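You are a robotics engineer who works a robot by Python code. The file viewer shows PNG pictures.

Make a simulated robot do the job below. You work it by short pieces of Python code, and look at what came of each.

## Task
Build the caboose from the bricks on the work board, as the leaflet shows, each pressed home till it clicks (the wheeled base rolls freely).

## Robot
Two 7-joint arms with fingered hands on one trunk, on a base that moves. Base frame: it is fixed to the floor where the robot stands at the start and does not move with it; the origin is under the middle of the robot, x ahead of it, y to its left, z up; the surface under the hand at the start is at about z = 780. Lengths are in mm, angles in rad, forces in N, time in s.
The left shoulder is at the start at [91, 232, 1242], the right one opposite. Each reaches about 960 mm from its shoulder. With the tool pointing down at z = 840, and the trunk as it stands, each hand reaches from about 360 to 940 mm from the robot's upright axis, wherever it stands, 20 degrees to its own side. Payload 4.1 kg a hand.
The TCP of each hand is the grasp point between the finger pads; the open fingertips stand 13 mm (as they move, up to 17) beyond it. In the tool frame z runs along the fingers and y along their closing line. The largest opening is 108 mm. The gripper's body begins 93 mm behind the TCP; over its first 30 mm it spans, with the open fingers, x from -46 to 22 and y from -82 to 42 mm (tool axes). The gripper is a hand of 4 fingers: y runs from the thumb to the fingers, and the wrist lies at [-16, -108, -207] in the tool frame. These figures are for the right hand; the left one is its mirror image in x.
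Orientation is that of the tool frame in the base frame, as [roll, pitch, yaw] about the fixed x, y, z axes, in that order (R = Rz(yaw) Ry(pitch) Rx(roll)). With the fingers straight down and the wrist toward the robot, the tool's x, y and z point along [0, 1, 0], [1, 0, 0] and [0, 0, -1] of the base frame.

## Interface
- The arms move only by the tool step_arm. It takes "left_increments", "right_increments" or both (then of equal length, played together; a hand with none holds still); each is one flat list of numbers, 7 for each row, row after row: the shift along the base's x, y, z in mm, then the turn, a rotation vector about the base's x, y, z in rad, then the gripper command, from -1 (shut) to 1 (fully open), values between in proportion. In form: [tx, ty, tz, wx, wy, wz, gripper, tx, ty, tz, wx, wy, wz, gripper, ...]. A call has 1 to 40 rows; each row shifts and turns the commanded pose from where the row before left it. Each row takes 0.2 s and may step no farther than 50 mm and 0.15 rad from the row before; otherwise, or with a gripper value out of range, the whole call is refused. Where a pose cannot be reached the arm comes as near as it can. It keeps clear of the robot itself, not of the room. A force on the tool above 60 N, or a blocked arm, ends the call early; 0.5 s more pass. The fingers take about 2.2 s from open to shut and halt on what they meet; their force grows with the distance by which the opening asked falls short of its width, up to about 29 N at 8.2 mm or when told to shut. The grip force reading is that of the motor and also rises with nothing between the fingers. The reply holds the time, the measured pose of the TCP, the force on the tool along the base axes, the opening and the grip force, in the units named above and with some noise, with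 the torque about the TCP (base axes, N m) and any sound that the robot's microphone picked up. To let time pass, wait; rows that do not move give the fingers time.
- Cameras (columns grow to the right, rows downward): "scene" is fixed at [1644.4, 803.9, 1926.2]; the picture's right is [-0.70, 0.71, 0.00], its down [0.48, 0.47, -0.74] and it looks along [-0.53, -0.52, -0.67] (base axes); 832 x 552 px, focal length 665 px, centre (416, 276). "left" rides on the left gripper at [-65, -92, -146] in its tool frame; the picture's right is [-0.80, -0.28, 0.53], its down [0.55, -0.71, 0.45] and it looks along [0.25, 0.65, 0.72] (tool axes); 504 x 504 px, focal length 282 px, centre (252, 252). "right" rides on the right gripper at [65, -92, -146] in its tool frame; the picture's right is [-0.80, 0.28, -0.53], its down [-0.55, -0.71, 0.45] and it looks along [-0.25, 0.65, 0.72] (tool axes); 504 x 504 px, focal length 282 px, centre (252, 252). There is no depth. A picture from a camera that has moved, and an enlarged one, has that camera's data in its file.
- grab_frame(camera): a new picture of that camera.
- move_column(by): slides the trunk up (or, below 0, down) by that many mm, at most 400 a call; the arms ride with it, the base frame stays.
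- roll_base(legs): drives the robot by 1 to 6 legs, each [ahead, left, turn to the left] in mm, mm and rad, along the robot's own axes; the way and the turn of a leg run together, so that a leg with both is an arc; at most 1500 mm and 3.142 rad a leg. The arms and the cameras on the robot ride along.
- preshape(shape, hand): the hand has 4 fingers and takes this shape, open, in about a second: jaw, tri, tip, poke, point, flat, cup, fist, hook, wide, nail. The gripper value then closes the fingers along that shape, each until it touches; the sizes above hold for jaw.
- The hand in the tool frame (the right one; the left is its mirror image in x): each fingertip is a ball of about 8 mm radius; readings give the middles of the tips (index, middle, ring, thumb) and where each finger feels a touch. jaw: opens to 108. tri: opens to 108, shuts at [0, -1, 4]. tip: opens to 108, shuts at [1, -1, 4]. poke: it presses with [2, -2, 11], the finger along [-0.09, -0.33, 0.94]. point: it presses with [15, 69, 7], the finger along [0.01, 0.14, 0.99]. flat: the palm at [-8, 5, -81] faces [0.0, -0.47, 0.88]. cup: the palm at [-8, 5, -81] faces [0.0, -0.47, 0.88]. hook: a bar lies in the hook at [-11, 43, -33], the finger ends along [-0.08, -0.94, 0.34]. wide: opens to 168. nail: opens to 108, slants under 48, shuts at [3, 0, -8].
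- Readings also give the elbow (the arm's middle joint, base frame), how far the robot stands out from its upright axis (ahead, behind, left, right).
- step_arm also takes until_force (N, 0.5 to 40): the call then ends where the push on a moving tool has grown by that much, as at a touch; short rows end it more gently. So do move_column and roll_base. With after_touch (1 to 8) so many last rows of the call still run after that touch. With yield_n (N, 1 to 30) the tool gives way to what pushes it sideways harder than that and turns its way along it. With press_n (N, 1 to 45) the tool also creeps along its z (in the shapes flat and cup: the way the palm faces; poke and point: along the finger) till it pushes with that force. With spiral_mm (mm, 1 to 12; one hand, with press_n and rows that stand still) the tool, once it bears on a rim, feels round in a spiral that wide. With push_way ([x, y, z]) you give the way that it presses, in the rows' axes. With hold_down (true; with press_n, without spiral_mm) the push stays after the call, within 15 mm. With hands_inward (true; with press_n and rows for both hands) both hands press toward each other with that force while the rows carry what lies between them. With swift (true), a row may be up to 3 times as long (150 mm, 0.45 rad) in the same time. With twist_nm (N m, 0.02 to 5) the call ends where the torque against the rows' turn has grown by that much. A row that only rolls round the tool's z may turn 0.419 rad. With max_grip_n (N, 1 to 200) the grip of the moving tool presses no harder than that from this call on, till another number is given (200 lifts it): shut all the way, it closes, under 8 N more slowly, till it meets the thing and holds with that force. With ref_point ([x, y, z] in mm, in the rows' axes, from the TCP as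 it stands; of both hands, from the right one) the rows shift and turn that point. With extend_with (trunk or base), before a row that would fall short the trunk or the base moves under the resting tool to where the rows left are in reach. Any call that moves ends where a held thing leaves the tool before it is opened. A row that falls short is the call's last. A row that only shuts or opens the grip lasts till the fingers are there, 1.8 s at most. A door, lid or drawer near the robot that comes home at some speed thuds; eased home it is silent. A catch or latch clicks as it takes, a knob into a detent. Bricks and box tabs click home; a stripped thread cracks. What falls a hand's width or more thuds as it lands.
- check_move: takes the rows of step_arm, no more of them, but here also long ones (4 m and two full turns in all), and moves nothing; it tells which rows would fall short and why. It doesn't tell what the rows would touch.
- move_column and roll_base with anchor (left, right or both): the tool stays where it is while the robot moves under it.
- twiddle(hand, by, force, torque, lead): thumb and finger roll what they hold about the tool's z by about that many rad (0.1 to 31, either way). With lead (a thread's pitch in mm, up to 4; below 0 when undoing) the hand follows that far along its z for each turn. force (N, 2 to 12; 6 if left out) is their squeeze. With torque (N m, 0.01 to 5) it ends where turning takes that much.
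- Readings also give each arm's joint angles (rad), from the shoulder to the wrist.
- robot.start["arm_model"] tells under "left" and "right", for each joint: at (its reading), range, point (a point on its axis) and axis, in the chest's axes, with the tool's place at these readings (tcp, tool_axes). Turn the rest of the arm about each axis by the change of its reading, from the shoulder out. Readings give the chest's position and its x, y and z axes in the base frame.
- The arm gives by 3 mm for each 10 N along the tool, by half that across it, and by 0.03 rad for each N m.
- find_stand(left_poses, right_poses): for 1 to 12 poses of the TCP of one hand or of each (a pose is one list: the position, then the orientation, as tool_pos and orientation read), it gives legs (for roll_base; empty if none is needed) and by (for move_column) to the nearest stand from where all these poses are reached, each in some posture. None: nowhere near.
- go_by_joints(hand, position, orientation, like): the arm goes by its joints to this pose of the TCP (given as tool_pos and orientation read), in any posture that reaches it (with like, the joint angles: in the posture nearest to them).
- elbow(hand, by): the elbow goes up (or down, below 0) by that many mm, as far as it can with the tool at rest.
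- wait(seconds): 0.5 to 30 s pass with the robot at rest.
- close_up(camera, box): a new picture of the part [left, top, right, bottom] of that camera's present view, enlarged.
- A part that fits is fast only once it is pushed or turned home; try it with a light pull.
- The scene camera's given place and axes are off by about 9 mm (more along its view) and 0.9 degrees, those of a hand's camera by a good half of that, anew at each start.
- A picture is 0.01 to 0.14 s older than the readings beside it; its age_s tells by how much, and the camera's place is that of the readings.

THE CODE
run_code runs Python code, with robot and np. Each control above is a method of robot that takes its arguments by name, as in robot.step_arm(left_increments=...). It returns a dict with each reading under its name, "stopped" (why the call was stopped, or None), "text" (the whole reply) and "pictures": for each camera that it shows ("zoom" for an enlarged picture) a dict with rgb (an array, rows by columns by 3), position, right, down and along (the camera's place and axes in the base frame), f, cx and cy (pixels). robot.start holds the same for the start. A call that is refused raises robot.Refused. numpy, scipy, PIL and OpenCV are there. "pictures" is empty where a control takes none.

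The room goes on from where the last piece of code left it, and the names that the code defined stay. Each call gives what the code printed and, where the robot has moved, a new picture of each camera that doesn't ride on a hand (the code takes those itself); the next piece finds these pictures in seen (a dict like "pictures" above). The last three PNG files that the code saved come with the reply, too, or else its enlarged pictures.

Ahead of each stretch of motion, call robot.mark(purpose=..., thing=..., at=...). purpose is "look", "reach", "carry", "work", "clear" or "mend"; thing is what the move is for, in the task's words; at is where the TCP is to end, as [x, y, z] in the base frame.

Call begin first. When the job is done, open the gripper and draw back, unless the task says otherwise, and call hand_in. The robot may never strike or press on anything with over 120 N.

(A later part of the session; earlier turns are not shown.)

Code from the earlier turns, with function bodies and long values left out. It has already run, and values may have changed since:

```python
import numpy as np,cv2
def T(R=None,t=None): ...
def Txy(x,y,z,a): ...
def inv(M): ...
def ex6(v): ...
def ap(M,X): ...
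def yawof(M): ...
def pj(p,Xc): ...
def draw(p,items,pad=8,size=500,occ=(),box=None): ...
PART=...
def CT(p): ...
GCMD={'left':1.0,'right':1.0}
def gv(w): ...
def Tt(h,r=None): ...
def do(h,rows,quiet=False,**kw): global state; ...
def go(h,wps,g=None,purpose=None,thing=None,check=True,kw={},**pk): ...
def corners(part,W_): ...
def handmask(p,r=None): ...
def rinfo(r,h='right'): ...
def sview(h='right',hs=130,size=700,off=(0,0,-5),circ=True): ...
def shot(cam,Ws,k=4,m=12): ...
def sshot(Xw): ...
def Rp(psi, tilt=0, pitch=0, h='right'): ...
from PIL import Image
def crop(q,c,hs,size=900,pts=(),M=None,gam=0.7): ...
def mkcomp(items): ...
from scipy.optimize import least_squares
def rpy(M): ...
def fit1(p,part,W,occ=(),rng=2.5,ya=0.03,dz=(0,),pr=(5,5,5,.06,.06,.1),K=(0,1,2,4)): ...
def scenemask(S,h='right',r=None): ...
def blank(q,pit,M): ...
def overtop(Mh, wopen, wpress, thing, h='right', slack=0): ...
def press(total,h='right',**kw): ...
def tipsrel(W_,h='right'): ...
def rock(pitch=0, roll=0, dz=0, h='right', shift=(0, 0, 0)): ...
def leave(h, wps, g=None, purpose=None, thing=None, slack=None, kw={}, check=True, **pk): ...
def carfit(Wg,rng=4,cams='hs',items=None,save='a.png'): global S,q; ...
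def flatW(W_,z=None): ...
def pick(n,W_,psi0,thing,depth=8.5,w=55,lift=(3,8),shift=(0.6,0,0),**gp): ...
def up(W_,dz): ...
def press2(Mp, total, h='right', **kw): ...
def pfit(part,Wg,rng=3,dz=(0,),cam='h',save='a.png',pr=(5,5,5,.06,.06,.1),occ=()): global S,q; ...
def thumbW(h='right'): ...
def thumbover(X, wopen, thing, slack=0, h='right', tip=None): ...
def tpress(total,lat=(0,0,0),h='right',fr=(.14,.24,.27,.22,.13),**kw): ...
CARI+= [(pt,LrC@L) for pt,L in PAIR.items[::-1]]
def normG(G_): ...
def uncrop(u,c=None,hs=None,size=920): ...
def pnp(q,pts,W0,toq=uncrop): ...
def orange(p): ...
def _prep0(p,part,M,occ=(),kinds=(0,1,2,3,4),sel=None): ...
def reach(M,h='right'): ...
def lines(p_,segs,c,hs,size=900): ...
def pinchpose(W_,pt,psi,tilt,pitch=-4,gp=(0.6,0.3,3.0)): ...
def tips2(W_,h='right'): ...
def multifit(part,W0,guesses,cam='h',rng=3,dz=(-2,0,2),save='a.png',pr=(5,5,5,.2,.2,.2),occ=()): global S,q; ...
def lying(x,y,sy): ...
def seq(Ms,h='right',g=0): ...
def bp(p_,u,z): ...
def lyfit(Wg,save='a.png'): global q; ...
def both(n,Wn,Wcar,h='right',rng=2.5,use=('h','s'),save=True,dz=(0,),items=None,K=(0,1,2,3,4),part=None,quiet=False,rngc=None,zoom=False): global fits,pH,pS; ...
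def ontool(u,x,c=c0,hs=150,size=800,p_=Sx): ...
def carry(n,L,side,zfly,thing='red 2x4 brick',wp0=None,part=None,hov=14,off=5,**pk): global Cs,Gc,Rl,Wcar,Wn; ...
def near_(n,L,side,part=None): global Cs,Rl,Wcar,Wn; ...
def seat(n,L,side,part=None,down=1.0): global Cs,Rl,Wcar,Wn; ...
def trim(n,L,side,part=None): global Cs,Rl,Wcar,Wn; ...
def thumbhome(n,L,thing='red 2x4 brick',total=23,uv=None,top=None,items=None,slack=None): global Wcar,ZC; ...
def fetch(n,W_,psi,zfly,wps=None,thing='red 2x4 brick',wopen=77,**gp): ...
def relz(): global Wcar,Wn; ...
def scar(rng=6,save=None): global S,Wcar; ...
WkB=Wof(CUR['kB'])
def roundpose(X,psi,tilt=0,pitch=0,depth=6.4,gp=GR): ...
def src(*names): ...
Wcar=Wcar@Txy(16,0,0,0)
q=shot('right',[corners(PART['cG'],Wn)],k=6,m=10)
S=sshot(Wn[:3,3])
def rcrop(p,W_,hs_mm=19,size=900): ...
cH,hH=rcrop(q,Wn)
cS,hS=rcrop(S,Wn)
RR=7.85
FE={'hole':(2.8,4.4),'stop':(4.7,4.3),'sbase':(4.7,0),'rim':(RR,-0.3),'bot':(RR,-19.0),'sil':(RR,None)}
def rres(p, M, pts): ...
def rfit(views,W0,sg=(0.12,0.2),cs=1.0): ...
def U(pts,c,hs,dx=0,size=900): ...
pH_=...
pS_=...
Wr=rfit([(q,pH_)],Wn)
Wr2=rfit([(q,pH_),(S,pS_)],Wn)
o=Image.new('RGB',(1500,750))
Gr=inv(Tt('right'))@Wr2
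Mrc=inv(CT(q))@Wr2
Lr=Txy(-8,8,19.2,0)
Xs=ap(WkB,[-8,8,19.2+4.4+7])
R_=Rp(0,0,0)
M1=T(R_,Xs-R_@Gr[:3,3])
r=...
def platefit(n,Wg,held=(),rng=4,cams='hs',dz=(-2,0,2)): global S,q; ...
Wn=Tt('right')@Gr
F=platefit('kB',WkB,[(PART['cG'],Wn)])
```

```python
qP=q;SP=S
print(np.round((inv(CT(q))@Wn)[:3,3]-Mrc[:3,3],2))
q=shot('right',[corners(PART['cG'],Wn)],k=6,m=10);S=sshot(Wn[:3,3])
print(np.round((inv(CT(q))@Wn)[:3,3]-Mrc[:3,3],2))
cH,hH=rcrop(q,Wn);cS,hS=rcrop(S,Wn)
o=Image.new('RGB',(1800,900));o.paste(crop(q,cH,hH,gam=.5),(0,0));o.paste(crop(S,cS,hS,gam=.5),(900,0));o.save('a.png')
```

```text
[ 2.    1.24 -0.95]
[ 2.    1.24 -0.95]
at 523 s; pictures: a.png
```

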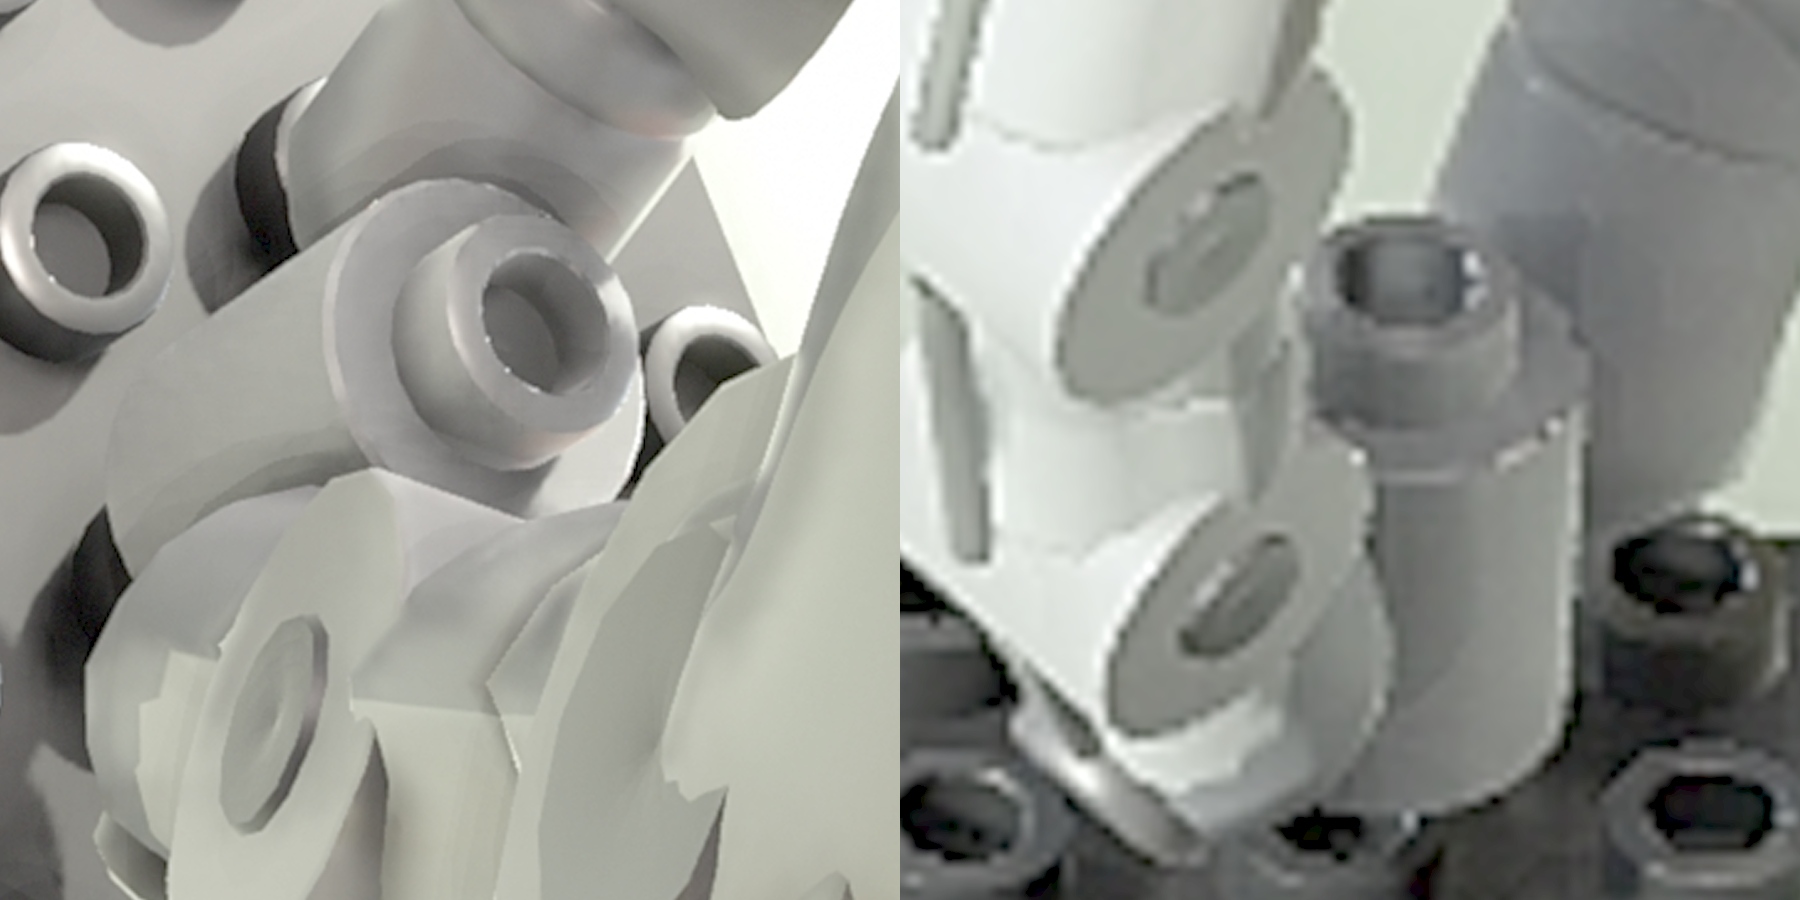

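```python
Wn=CT(qP)@Mrc
print('hand: foot in plate',np.round(ap(inv(F['h'])@Wn,[0,0,-19.2]),2),'axis',np.round((inv(F['h'])@Wn)[:3,2],3))
pH2=U(dict(hole=[(483,305),(527,251),(577,272),(607,335),(560,393),(509,365)],stop=[(447,290),(517,214),(640,345),(567,433),(497,405)],sbase=[(393,330),(437,432),(512,470)],rim=[(323,305),(342,405),(427,180),(367,208),(643,410)],sil=[(150,360),(257,286),(342,228)],bot=[(108,460),(117,410),(131,563),(113,520)]),cH,hH)
pS2=U(dict(hole=[(1338,272),(1405,228),(1478,270),(1410,322)],rim=[(1430,478),(1535,445),(1588,365)],sil=[(1585,450),(1580,600),(1577,690)],bot=[(1400,822),(1500,792),(1555,750)]),cS,hS,900)
Wa=rfit([(q,pH2)],Wn);Wb=rfit([(q,pH2),(S,pS2)],Wn)
def rsingle(p,pts,W0):
    def res(x): return np.r_[rres(p,inv(CT(p))@T(None,x)@W0,pts)/0.2,x/2.]
    return T(None,least_squares(res,np.zeros(3),loss='soft_l1').x)@W0
Ws=rsingle(S,pS2,Wa)
fh=ap(inv(F['h'])@Wa,[0,0,-19.2]);fs=ap(inv(F['s'])@Ws,[0,0,-19.2])
def cross2(fh,fs,ch,cs):
    A=np.zeros((3,3));b=np.zeros(3)
    for f_,c_,sd,sl in((fh,ch,0.2,1.0),(fs,cs,0.25,5)):
        d=(f_-c_)/np.linalg.norm(f_-c_);Wt=(np.eye(3)-np.outer(d,d))/sd**2+np.outer(d,d)/sl**2;A+=Wt;b+=Wt@f_
    return np.linalg.solve(A,b)
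ff=cross2(fh,fs,(inv(F['h'])@CT(q))[:3,3],(inv(F['s'])@CT(S))[:3,3])
print(np.round(fh,2),np.round(fs,2),'fused',np.round(ff,2),'axis',np.round((inv(F['h'])@Wa)[:3,2],3))
```

```text
hand: foot in plate [-6.74  8.27 10.89] axis [ 0.03 -0.    1.  ]
round [557.48 -15.06 826.77] [-0.15  1.81 10.18] sd [0.42 0.37 0.74 0.33 0.38] scene off [0. 0. 0.] rms 0.7
round [557.35 -14.99 826.98] [ 0.04  1.92 10.18] sd [0.38 0.34 0.68 0.3  0.39] scene off [-1.4  0.3  1. ] rms 0.84
[-6.43  7.96 10.48] [-7.9   9.45 11.21] fused [-6.64  9.14 12.17] axis [ 0.02 -0.01  1.  ]
at 523 s; pictures: none, as the robot has not moved
```

```python
Mrc=inv(CT(q))@Wa;WkBh=F['h']
bias=np.array([-0.1,0.4,0.6])   # mean of the two estimates minus the hand camera's
def rfoot(n,Wg,cams='h'):
    global F,Wn
    Wn0=Tt('right')@Gr
    F=platefit(n,Wg,[(PART['cG'],Wn0)],rng=3,cams=cams,dz=(-1.5,0,1.5));Wn=CT(q)@Mrc
    f=ap(inv(F['h'])@Wn,[0,0,-19.2])+bias;print('foot',np.round(f,2),'axis',np.round((inv(F['h'])@Wn)[:3,2],3));return f
Gr=inv(Tt('right'))@Wa
d=WkBh[:3,:3]@(np.array([-8,8,5.8])-(fh+bias));d[2]=5.8-(fh+bias)[2]
rv=np.array([0,-np.radians(0.8),0])
robot.mark(purpose='work',thing='grey round brick',at=[float(v) for v in Tt('right')[:3,3]+d-[0,0,6]])
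d=d-np.cross(rv,ap(Wa,[0,0,-19.2])-Tt('right')[:3,3])
r=do('right',[list(d*k)+list(rv*k)+[GCMD['right']] for k in (.55,.35,.1)]);rinfo(r)
f=rfoot('kB',WkBh)
sview('right',90,circ=False).save('b.png')
```

```text
t=523.2 right pos [556.  -17.8 820.2] ori [3.13, 0.004, 1.57] F [0.9, 0.3, -0.3] Tq [0.03, -0.02, 0.01] w 11.6 gf 12.0 | stop: None []
['right_fingertips: [[1.3, 12.7, 3.3], [-10.2, -2.6, -62.9], [-27.1, -3.6, -71.3], [0.2, -12.7, 2.9]]', 'right_touch: [[1.2, 7.8, 4.6], -, -, [1.0, -7.9, 3.0]]']
h n 450 inl 0.79 [566.1 -16.3 798. ] [ 0.39  0.09 45.01]
foot [-7.71  7.61  6.94] axis [0.01 0.   1.  ]
at 523 s; pictures: scene, a.png, b.png
```

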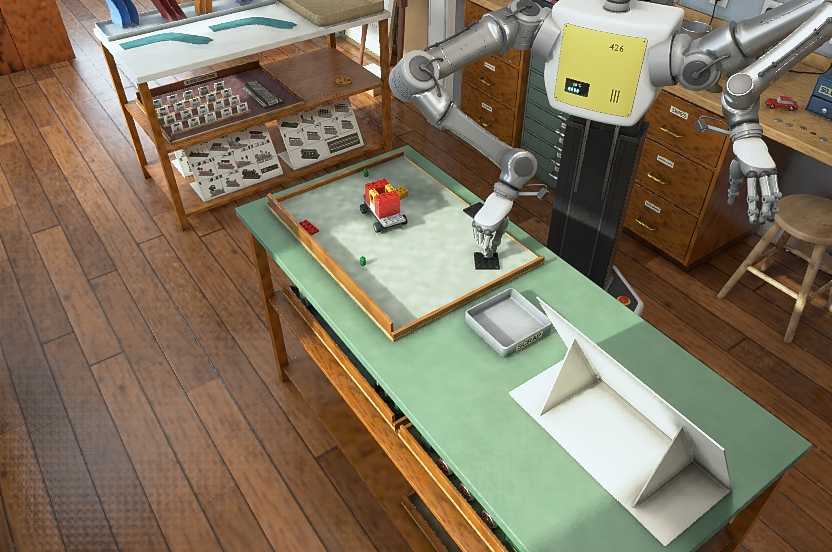

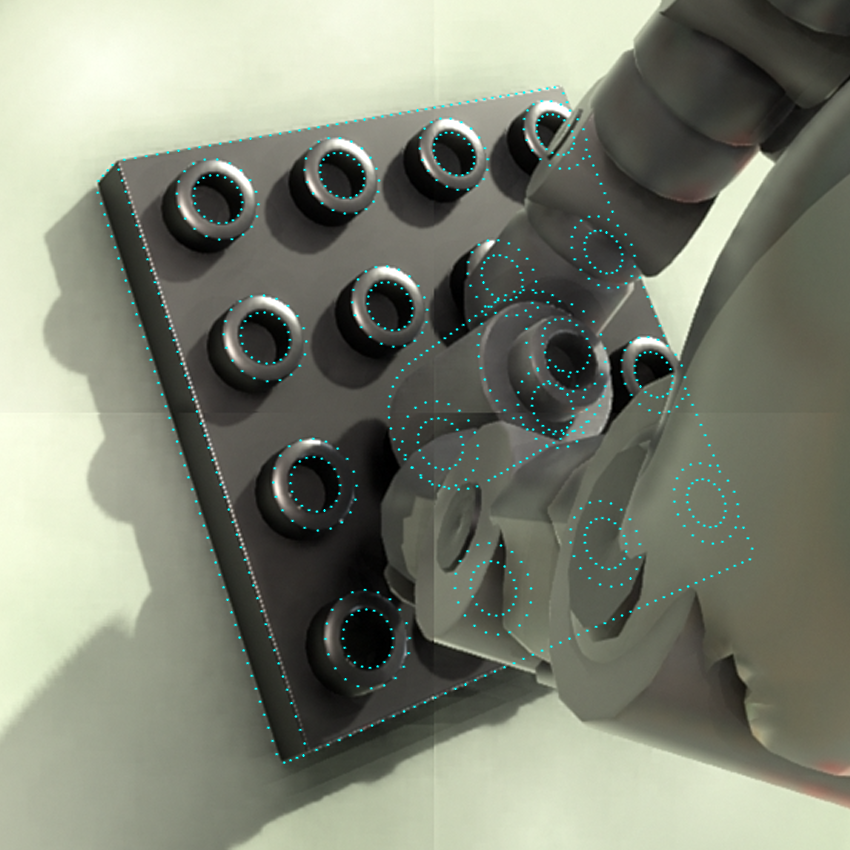

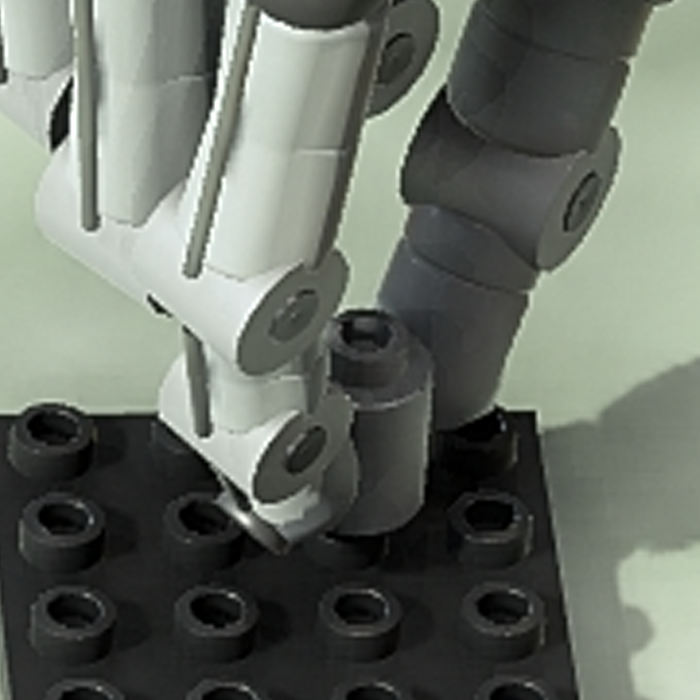

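```python
g=GCMD['right'];dl=F['h'][:3,:3]@np.array([-0.25,0.35,0])
r=do('right',[[dl[0],dl[1],-1.5,0,0,0,g]]+[[0,0,-z,0,0,0,g] for z in(2,2,2,1.5)]);rinfo(r)
f=rfoot('kB',F['h'])
sview('right',90,circ=False).save('b.png')
```

```text
t=524.6 right pos [556.4 -15.6 813.4] ori [3.13, 0.002, 1.569] F [0.2, 0.8, 5.7] Tq [0.02, -0.01, -0.01] w 11.6 gf 12.2 | stop: None ['heard: click']
['right_fingertips: [[1.4, 11.4, 4.0], [-10.2, -2.6, -62.9], [-27.1, -3.6, -71.3], [-0.6, -14.1, 2.8]]', 'right_touch: [[1.6, 8.5, 3.3], -, -, [1.7, -9.7, 4.0]]']
h n 397 inl 0.75 [565.2 -16.  798.6] [ 0.38  0.11 44.31]
foot [-7.36  7.1  -1.  ] axis [0.01 0.   1.  ]
at 525 s; pictures: scene, a.png, b.png
```

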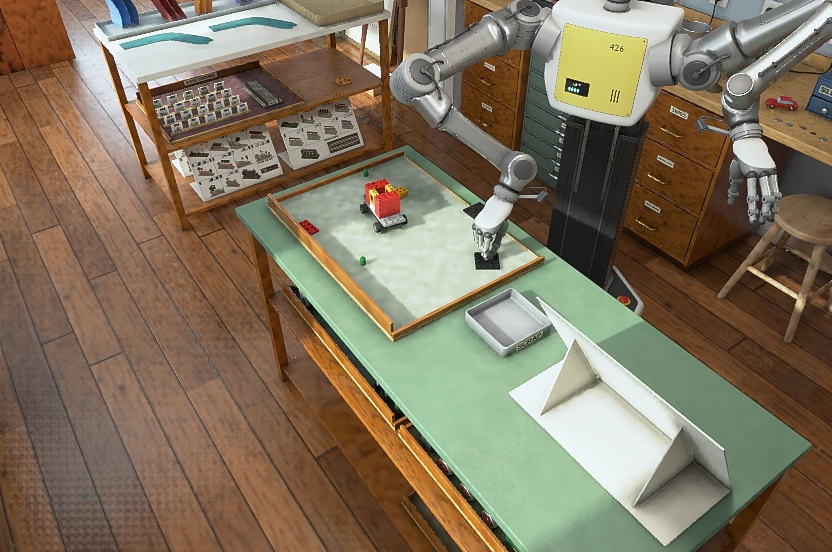

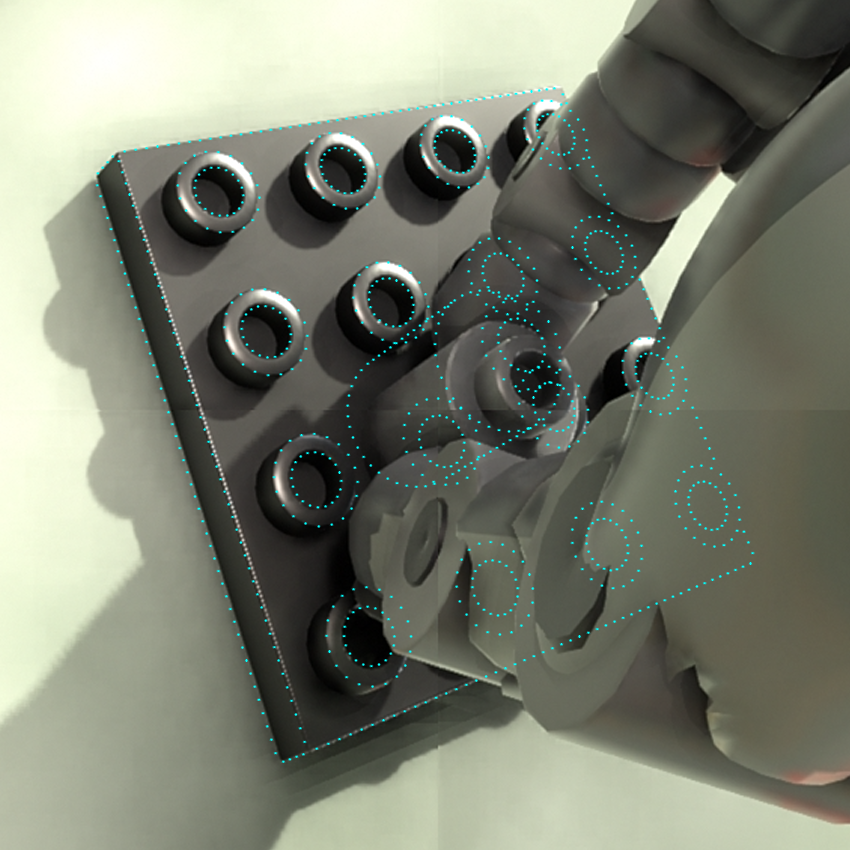

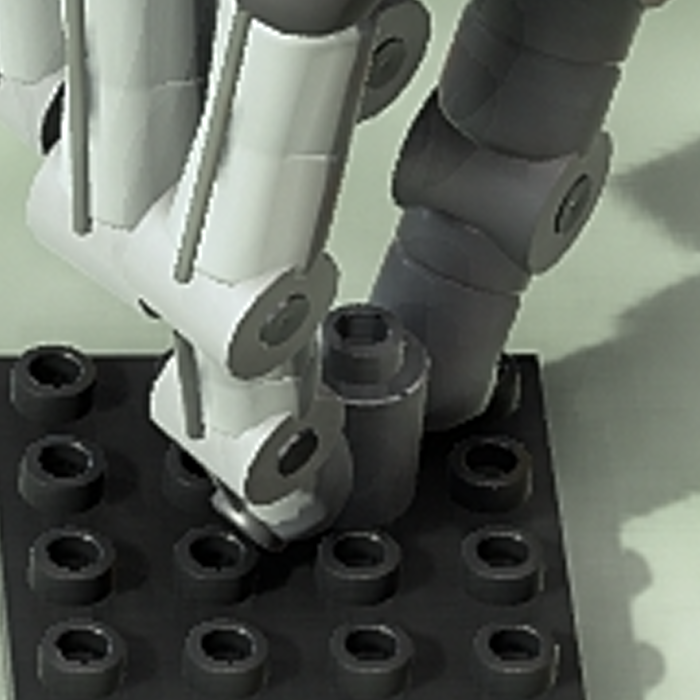

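```python
Gp=inv(Tt('right'))@F['h']
robot.mark(purpose='carry',thing='black 4x4 plate with the grey round',at=[float(v) for v in Tt('right')[:3,3]+[0,0,20]])
r=do('right',[[0,0,z,0,0,0,GCMD['right']] for z in(3,6,12)]);rinfo(r)
kBc=mkcomp([(PART['kB'],np.eye(4)),(PART['cG'],Lr)])
Wn=multifit(kBc,Tt('right')@Gp,[(0,0,0),(3,0,0),(-3,0,0),(0,3,0),(0,-3,0)],rng=3)
Gc=inv(Tt('right'))@Wn
scar(save='b.png')
sview('right',160,circ=False).save('c.png')
```

```text
t=525.5 right pos [555.4 -16.7 832. ] ori [3.13, 0.002, 1.569] F [-0.3, 0.5, -0.2] Tq [-0.03, -0.02, -0.03] w 11.5 gf 12.3 | stop: None []
['right_fingertips: [[1.4, 11.4, 4.0], [-10.2, -2.6, -62.9], [-27.1, -3.6, -71.3], [-0.6, -14.1, 2.8]]', 'right_touch: [[1.1, 7.5, 3.4], -, -, [1.6, -7.7, 3.8]]']
[(0.76, (-3, 0, 0)), (0.76, (0, 3, 0)), (0.76, (0, -3, 0)), (0.76, (0, 0, 0))] n 411 [566.6 -17.2 816.8] [-1.01  0.23 44.38] tips [[1.5, 0.9, 11.4], [-18.1, 17.4, 12.5]]
car 2448 0.62 [ 623.7 -351.6  822.6] [  -0.11   -0.11 -109.28]
at 526 s; pictures: scene, a.png, b.png, c.png
```

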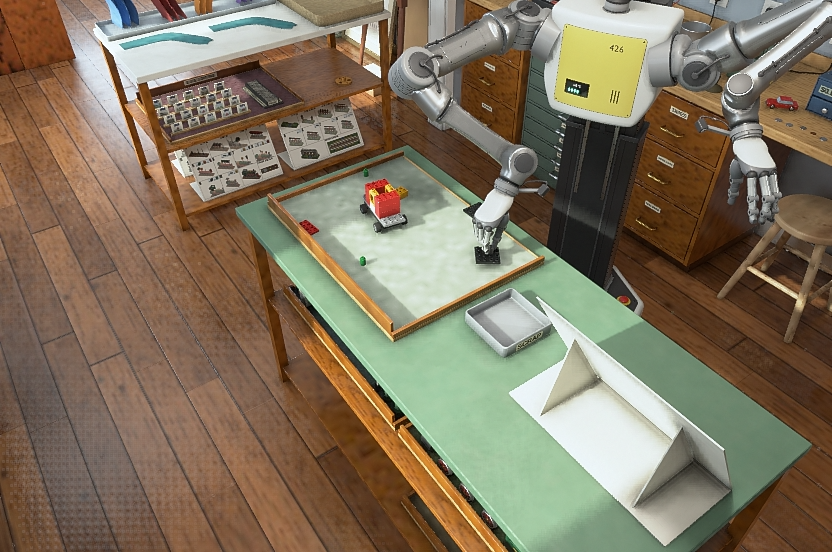

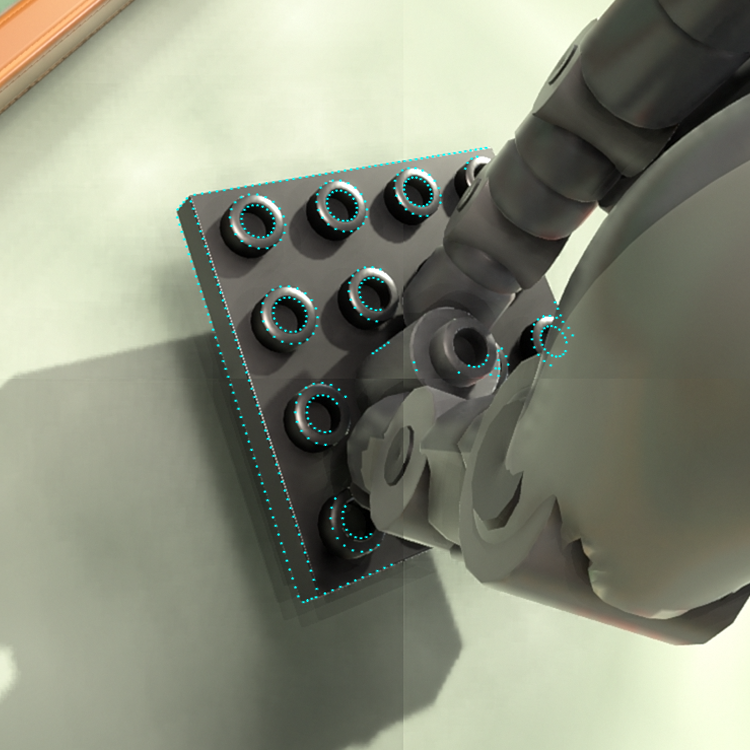

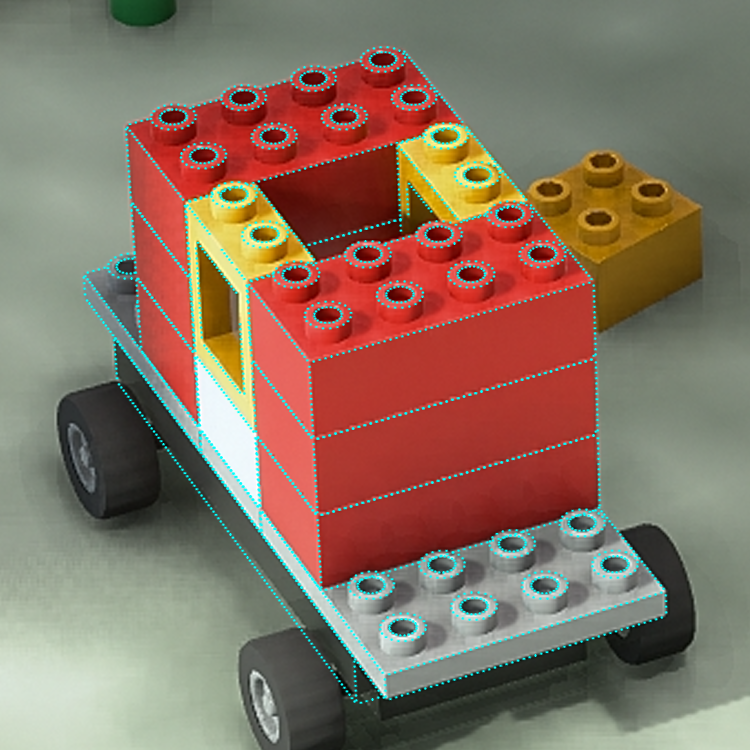

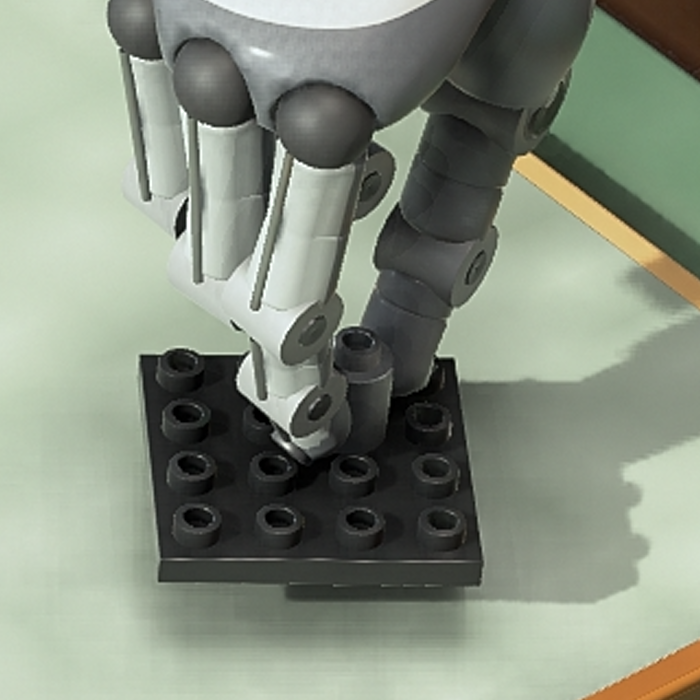

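```python
L=Txy(32,0,70.4,np.pi)
M1=Wcar@Txy(0,0,13,0)@L@inv(Gc);P0=Tt('right')[:3,3];print(M1[:3,3],rpy(M1))
r=go('right',[[P0[0]+8,P0[1]-70,905],[M1[0,3]-3,M1[1,3]+40,M1[2,3]+18],M1],None,'carry','black 4x4 plate with the grey round',rad=45,rspan=(0.08,0.8));rinfo(r);print(r['right_joint angles'])
Wn,Wcar,Rl,Cs=both('kB',Tt('right')@Gc,Wcar,rngc=4,rng=4,dz=(-2,0,2),part=kBc)
```

```text
[ 603.95 -385.45  922.44] [179.88  -0.77 116.23]
t=529.1 right pos [ 603.1 -384.7  922.4] ori [3.14, -0.014, 2.035] F [-0.4, 0.9, 0.3] Tq [-0.02, -0.05, 0.02] w 10.7 gf 12.3 | stop: None []
   err [-0.85  0.75 -0.04] [0.27 0.77 6.39] rows 12
['right_fingertips: [[0.9, 13.1, 4.4], [-10.2, -2.6, -62.9], [-27.1, -3.6, -71.3], [0.2, -13.2, 3.7]]', 'right_touch: [[1.5, 8.4, 4.3], -, -, [1.0, -6.9, 2.0]]']
[1.374, 1.82, -2.094, 2.208, 0.452, -0.332, 1.257]
h part n 453 inl 0.81 d [ 0.3 -1.3 -1.6] [ 1.6  2.2 -2.2]
h car  n 1698 inl 0.8 d [ 0.6 -0.2 -0.6] [-0.  -0.1 -0.1]
s part n 755 inl 0.66 d [-3.1  0.4 -3.1] [ 1.7  2.8 -2.3]
s car  n 2005 inl 0.59 d [ 0.9 -0.3 -0.9] [-0.1 -0.1 -0. ]
part in car [31.05 -0.08 83.06] +- [0.25 0.23 0.25] rpy [  1.67   2.6  178.11] cost 0.9 car [ 624.4 -350.8  823.7] -109.35
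at 529 s; pictures: scene, a.png
```

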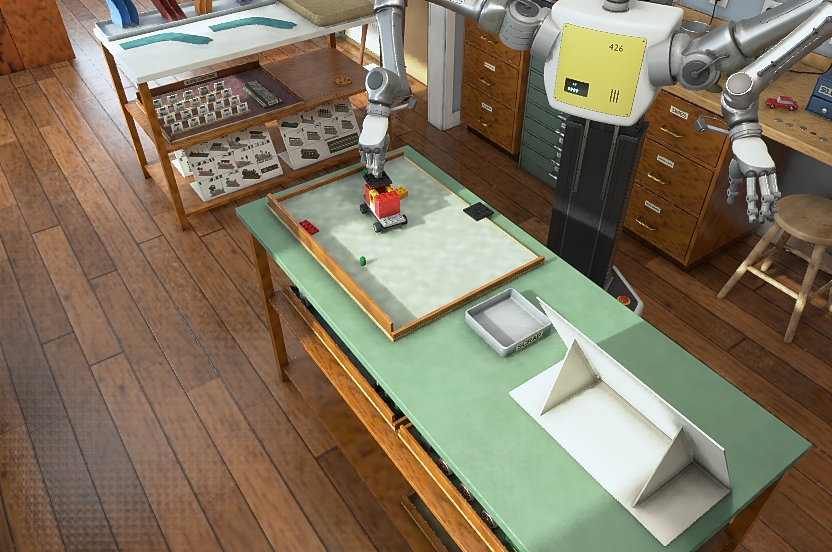

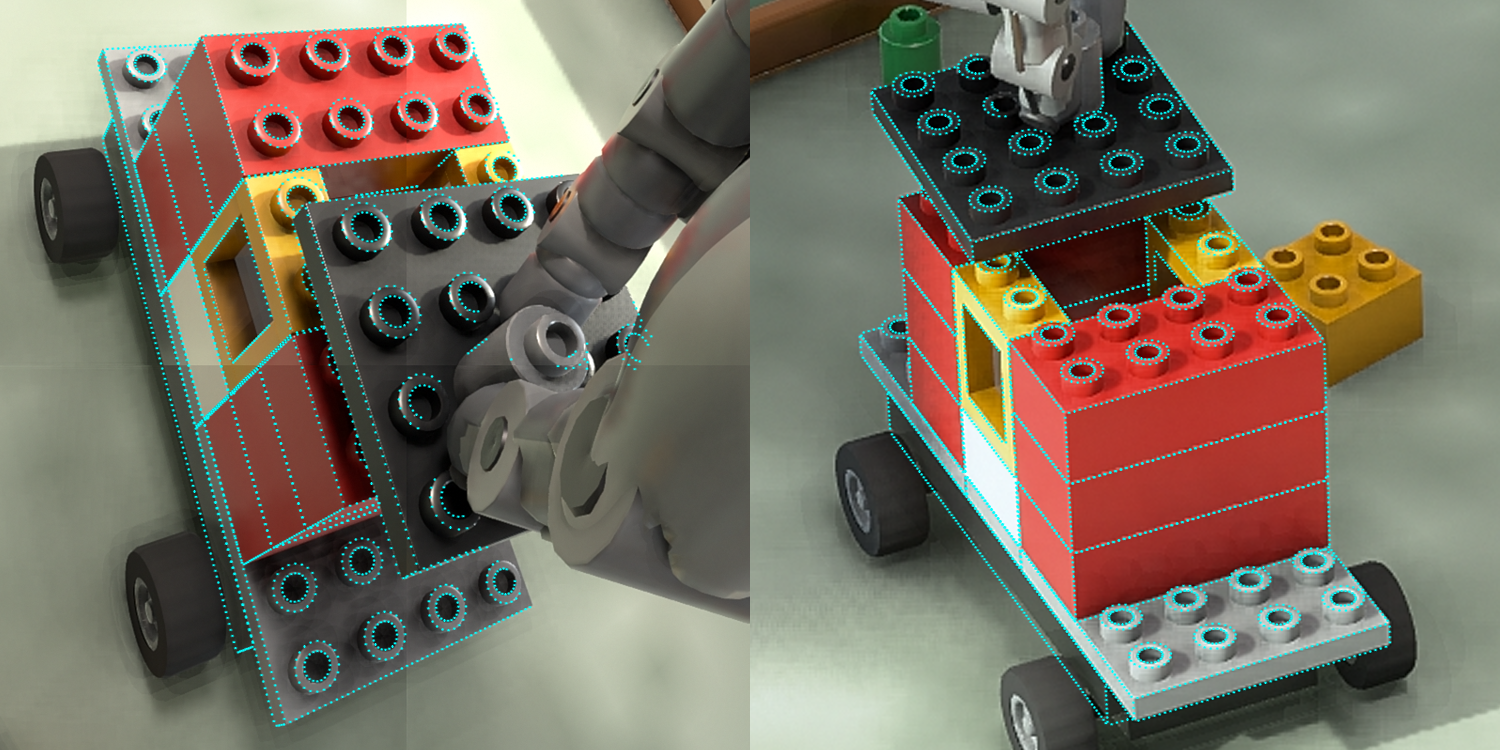

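```python
robot.mark(purpose='carry',thing='black 4x4 plate with the grey round',at=[float(v) for v in Tt('right')[:3,3]-[0,0,12]])
e=near_('kB',L,0,part=kBc)
```

```text
t=530.2 right pos [ 602.4 -385.1  915.8] ori [3.084, -0.023, 2.066] F [0.1, 0.4, -0.2] Tq [0.01, -0.02, -0.01] w 10.7 gf 12.1 | stop: None []
['right_fingertips: [[0.9, 13.1, 4.4], [-10.2, -2.6, -62.9], [-27.1, -3.6, -71.3], [0.2, -13.2, 3.7]]', 'right_touch: [[0.0, 7.6, 4.2], -, -, [1.0, -6.5, 2.7]]']
h part n 467 inl 0.84 d [-1.3  0.2 -1.3] [ 0.1 -0.5  1.6]
h car  n 1651 inl 0.82 d [ 1.  -0.1 -0.5] [-0.1 -0.   0. ]
s part n 787 inl 0.59 d [-5.   2.1 -3.7] [0.2 0.1 1.4]
s car  n 1941 inl 0.6 d [ 0.2 -0.1 -0.6] [-0.  -0.1  0. ]
part in car [31.28 -0.86 76.83] +- [0.24 0.22 0.24] rpy [  -0.06   -0.29 -178.82] cost 0.9 car [ 624.2 -351.3  823.6] -109.33
error [0.72 0.86 6.43] [-0.06 -0.29  1.18]
at 530 s; pictures: scene, a.png
```

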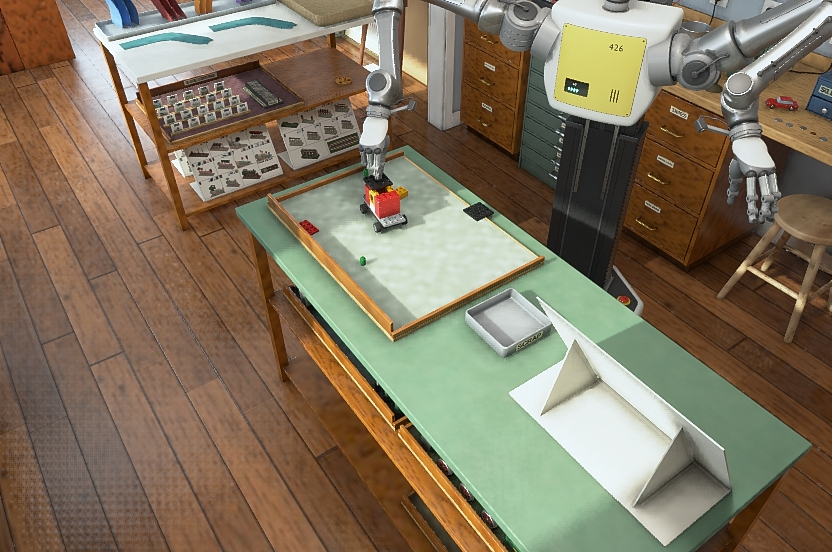

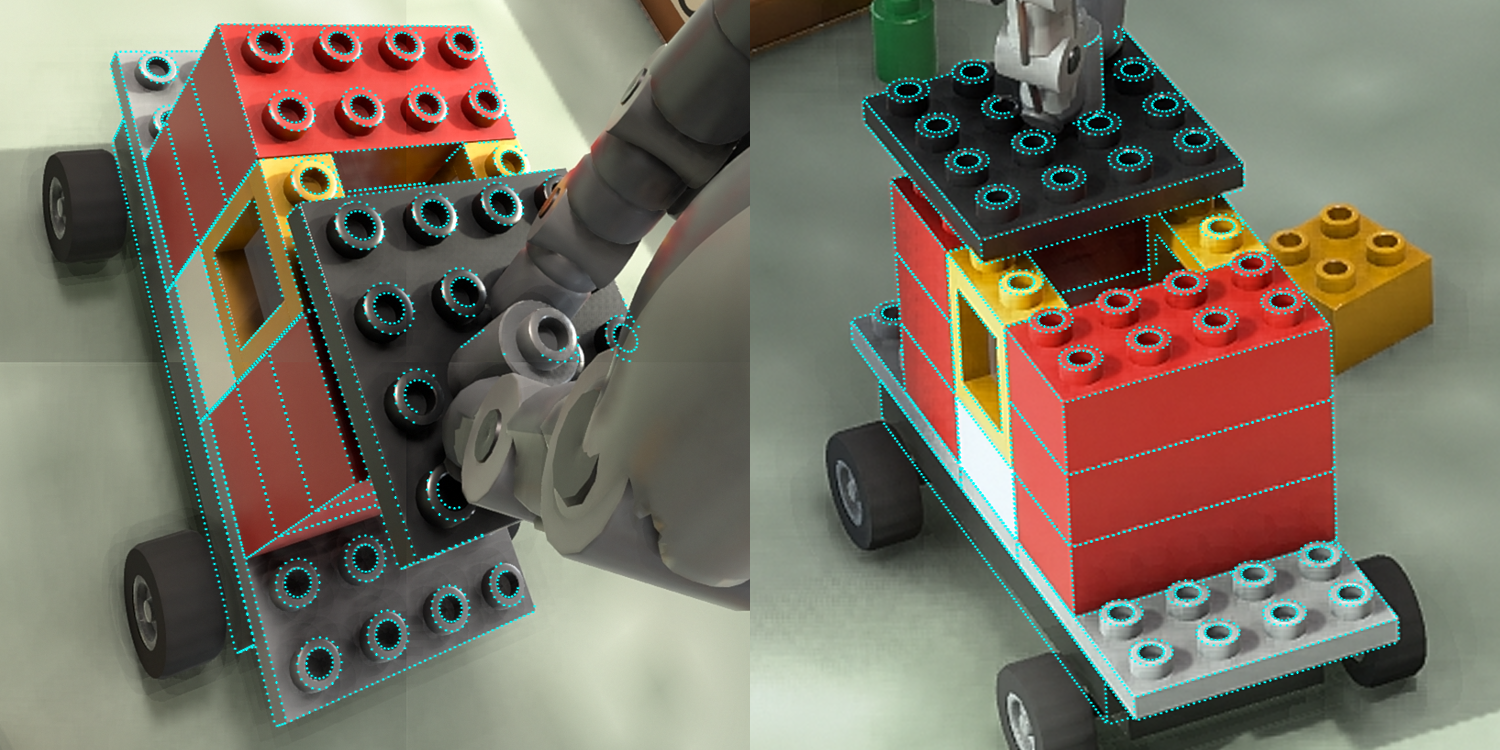

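```python
e=seat('kB',L,0,part=kBc,down=0.0)
```

```text
t=531.3 right pos [ 602.3 -387.7  910.7] ori [3.091, -0.021, 2.048] F [-0.1, -0.8, 6.0] Tq [0.03, -0.04, -0.03] w 10.7 gf 12.3 | stop: None []
['right_fingertips: [[0.9, 13.1, 4.4], [-10.2, -2.6, -62.9], [-27.1, -3.6, -71.3], [0.2, -13.2, 3.7]]', 'right_touch: [[-0.1, 7.7, 4.1], -, -, [1.2, -7.4, 2.8]]']
h part n 455 inl 0.85 d [1.5 0.5 2.2] [-1.  -1.8 -0.1]
h car  n 1643 inl 0.82 d [ 0.5 -0.5  0.4] [ 0.1 -0.   0. ]
s part n 745 inl 0.61 d [-2.8  1.8 -1.3] [-0.7 -1.2 -0.2]
s car  n 1927 inl 0.62 d [ 1.2 -0.4 -1. ] [-0.  -0.1  0.1]
part in car [32.18 -0.13 73.7 ] +- [0.23 0.22 0.24] rpy [ -0.8   -1.43 179.9 ] cost 0.8 car [ 623.8 -351.5  823.6] -109.25
error [-0.18  0.13  3.3 ] [-0.8  -1.43 -0.1 ]
at 531 s; pictures: scene, a.png
```

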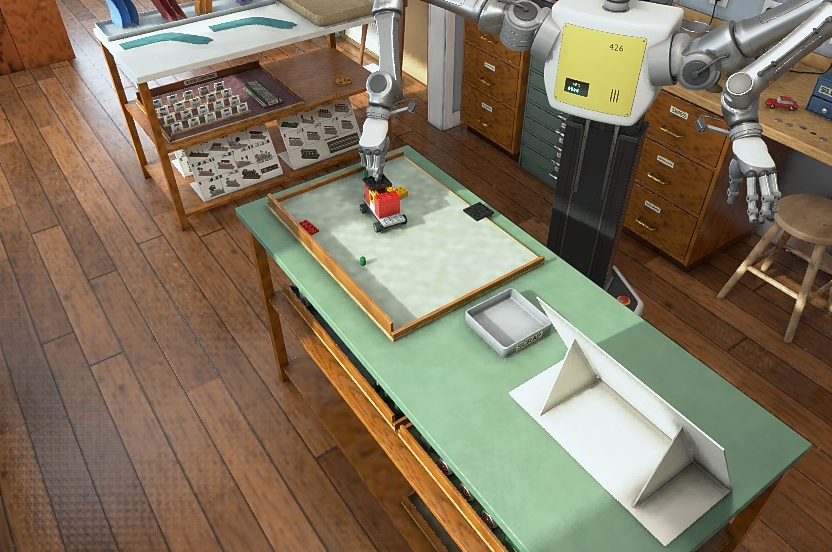

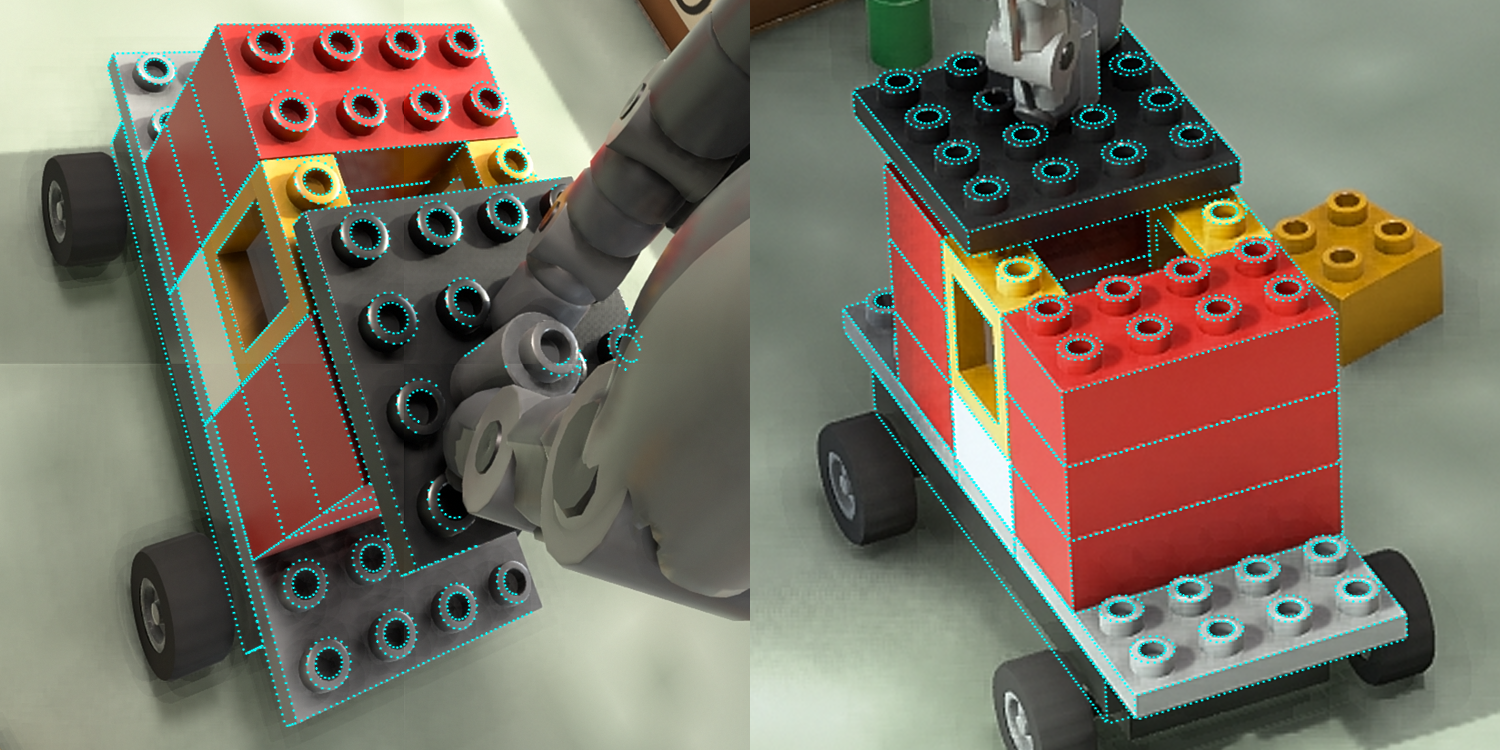

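```python
print(tips2(Wn))
M0=Tt('right');g=GCMD['right'];uv=(22.5,4.0);top=70.4
Xp=ap(Wcar,[uv[0],uv[1],top+19.7]);d=Xp-ap(M0,[-5.5,-45,2.6]);print(d)
dh=np.array([d[0],d[1],0])
sch=[(0,2.8,g),(0,0,gv(17)),(0,5,gv(22)),(.04,12,gv(32)),(.16,9,gv(42)),(.30,0,gv(52)),(.28,-2,gv(62)),(.15,-6,gv(70)),(.07,-6,gv(74))]
zs=sum(s[1] for s in sch[1:]);rows=[list(dh*k+[0,0,z])+[0,0,0,g_] for k,z,g_ in sch]+[[0,0,d[2]-zs,0,0,0,gv(74)]]
print(np.round(rows,1))
robot.mark(purpose='work',thing='black 4x4 plate',at=[float(v) for v in M0[:3,3]+d])
r=do('right',rows,max_grip_n=200);rinfo(r)
Wcar=carfit(Wcar,items=CARI+[(pt,Txy(0,0,3.1,0)@L@L_) for pt,L_ in kBc.items],rng=3,cams='hs')
print('thumb in car',np.round(ap(inv(Wcar),thumbW()),1))
sview('right',170,circ=False,off=(-5,-45,10)).save('b.png')
```

```text
[[1.4, -0.3, 9.6], [-18.2, 17.3, 9.7]]
[55.27 39.05  8.03]
[[ 0.   0.   2.8  0.   0.   0.  -0.9]
 [ 0.   0.   0.   0.   0.   0.  -0.7]
 [ 0.   0.   5.   0.   0.   0.  -0.6]
 [ 2.2  1.6 12.   0.   0.   0.  -0.4]
 [ 8.8  6.2  9.   0.   0.   0.  -0.2]
 [16.6 11.7  0.   0.   0.   0.  -0. ]
 [15.5 10.9 -2.   0.   0.   0.   0.1]
 [ 8.3  5.9 -6.   0.   0.   0.   0.3]
 [ 3.9  2.7 -6.   0.   0.   0.   0.4]
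 [ 0.   0.  -4.   0.   0.   0.   0.4]]
t=534.1 right pos [ 657.  -348.5  919.2] ori [3.093, -0.022, 2.05] F [1.0, -0.4, -0.6] Tq [0.05, -0.02, 0.0] w 71.8 gf 0.1 | stop: None ['heard: pop']
['right_fingertips: [[0.5, 44.2, 4.7], [-9.0, -3.2, -51.5], [-27.0, -7.6, -60.4], [-5.6, -44.3, 2.8]]']
h 2386 0.74 [ 623.4 -353.3  823.6] [   0.01    0.03 -109.23]
s 2241 0.51 [ 624.1 -352.4  824.1] [  -0.06   -0.14 -109.25]
thumb in car [20.2  3.9 90.5]
at 534 s; pictures: scene, a.png, b.png
```

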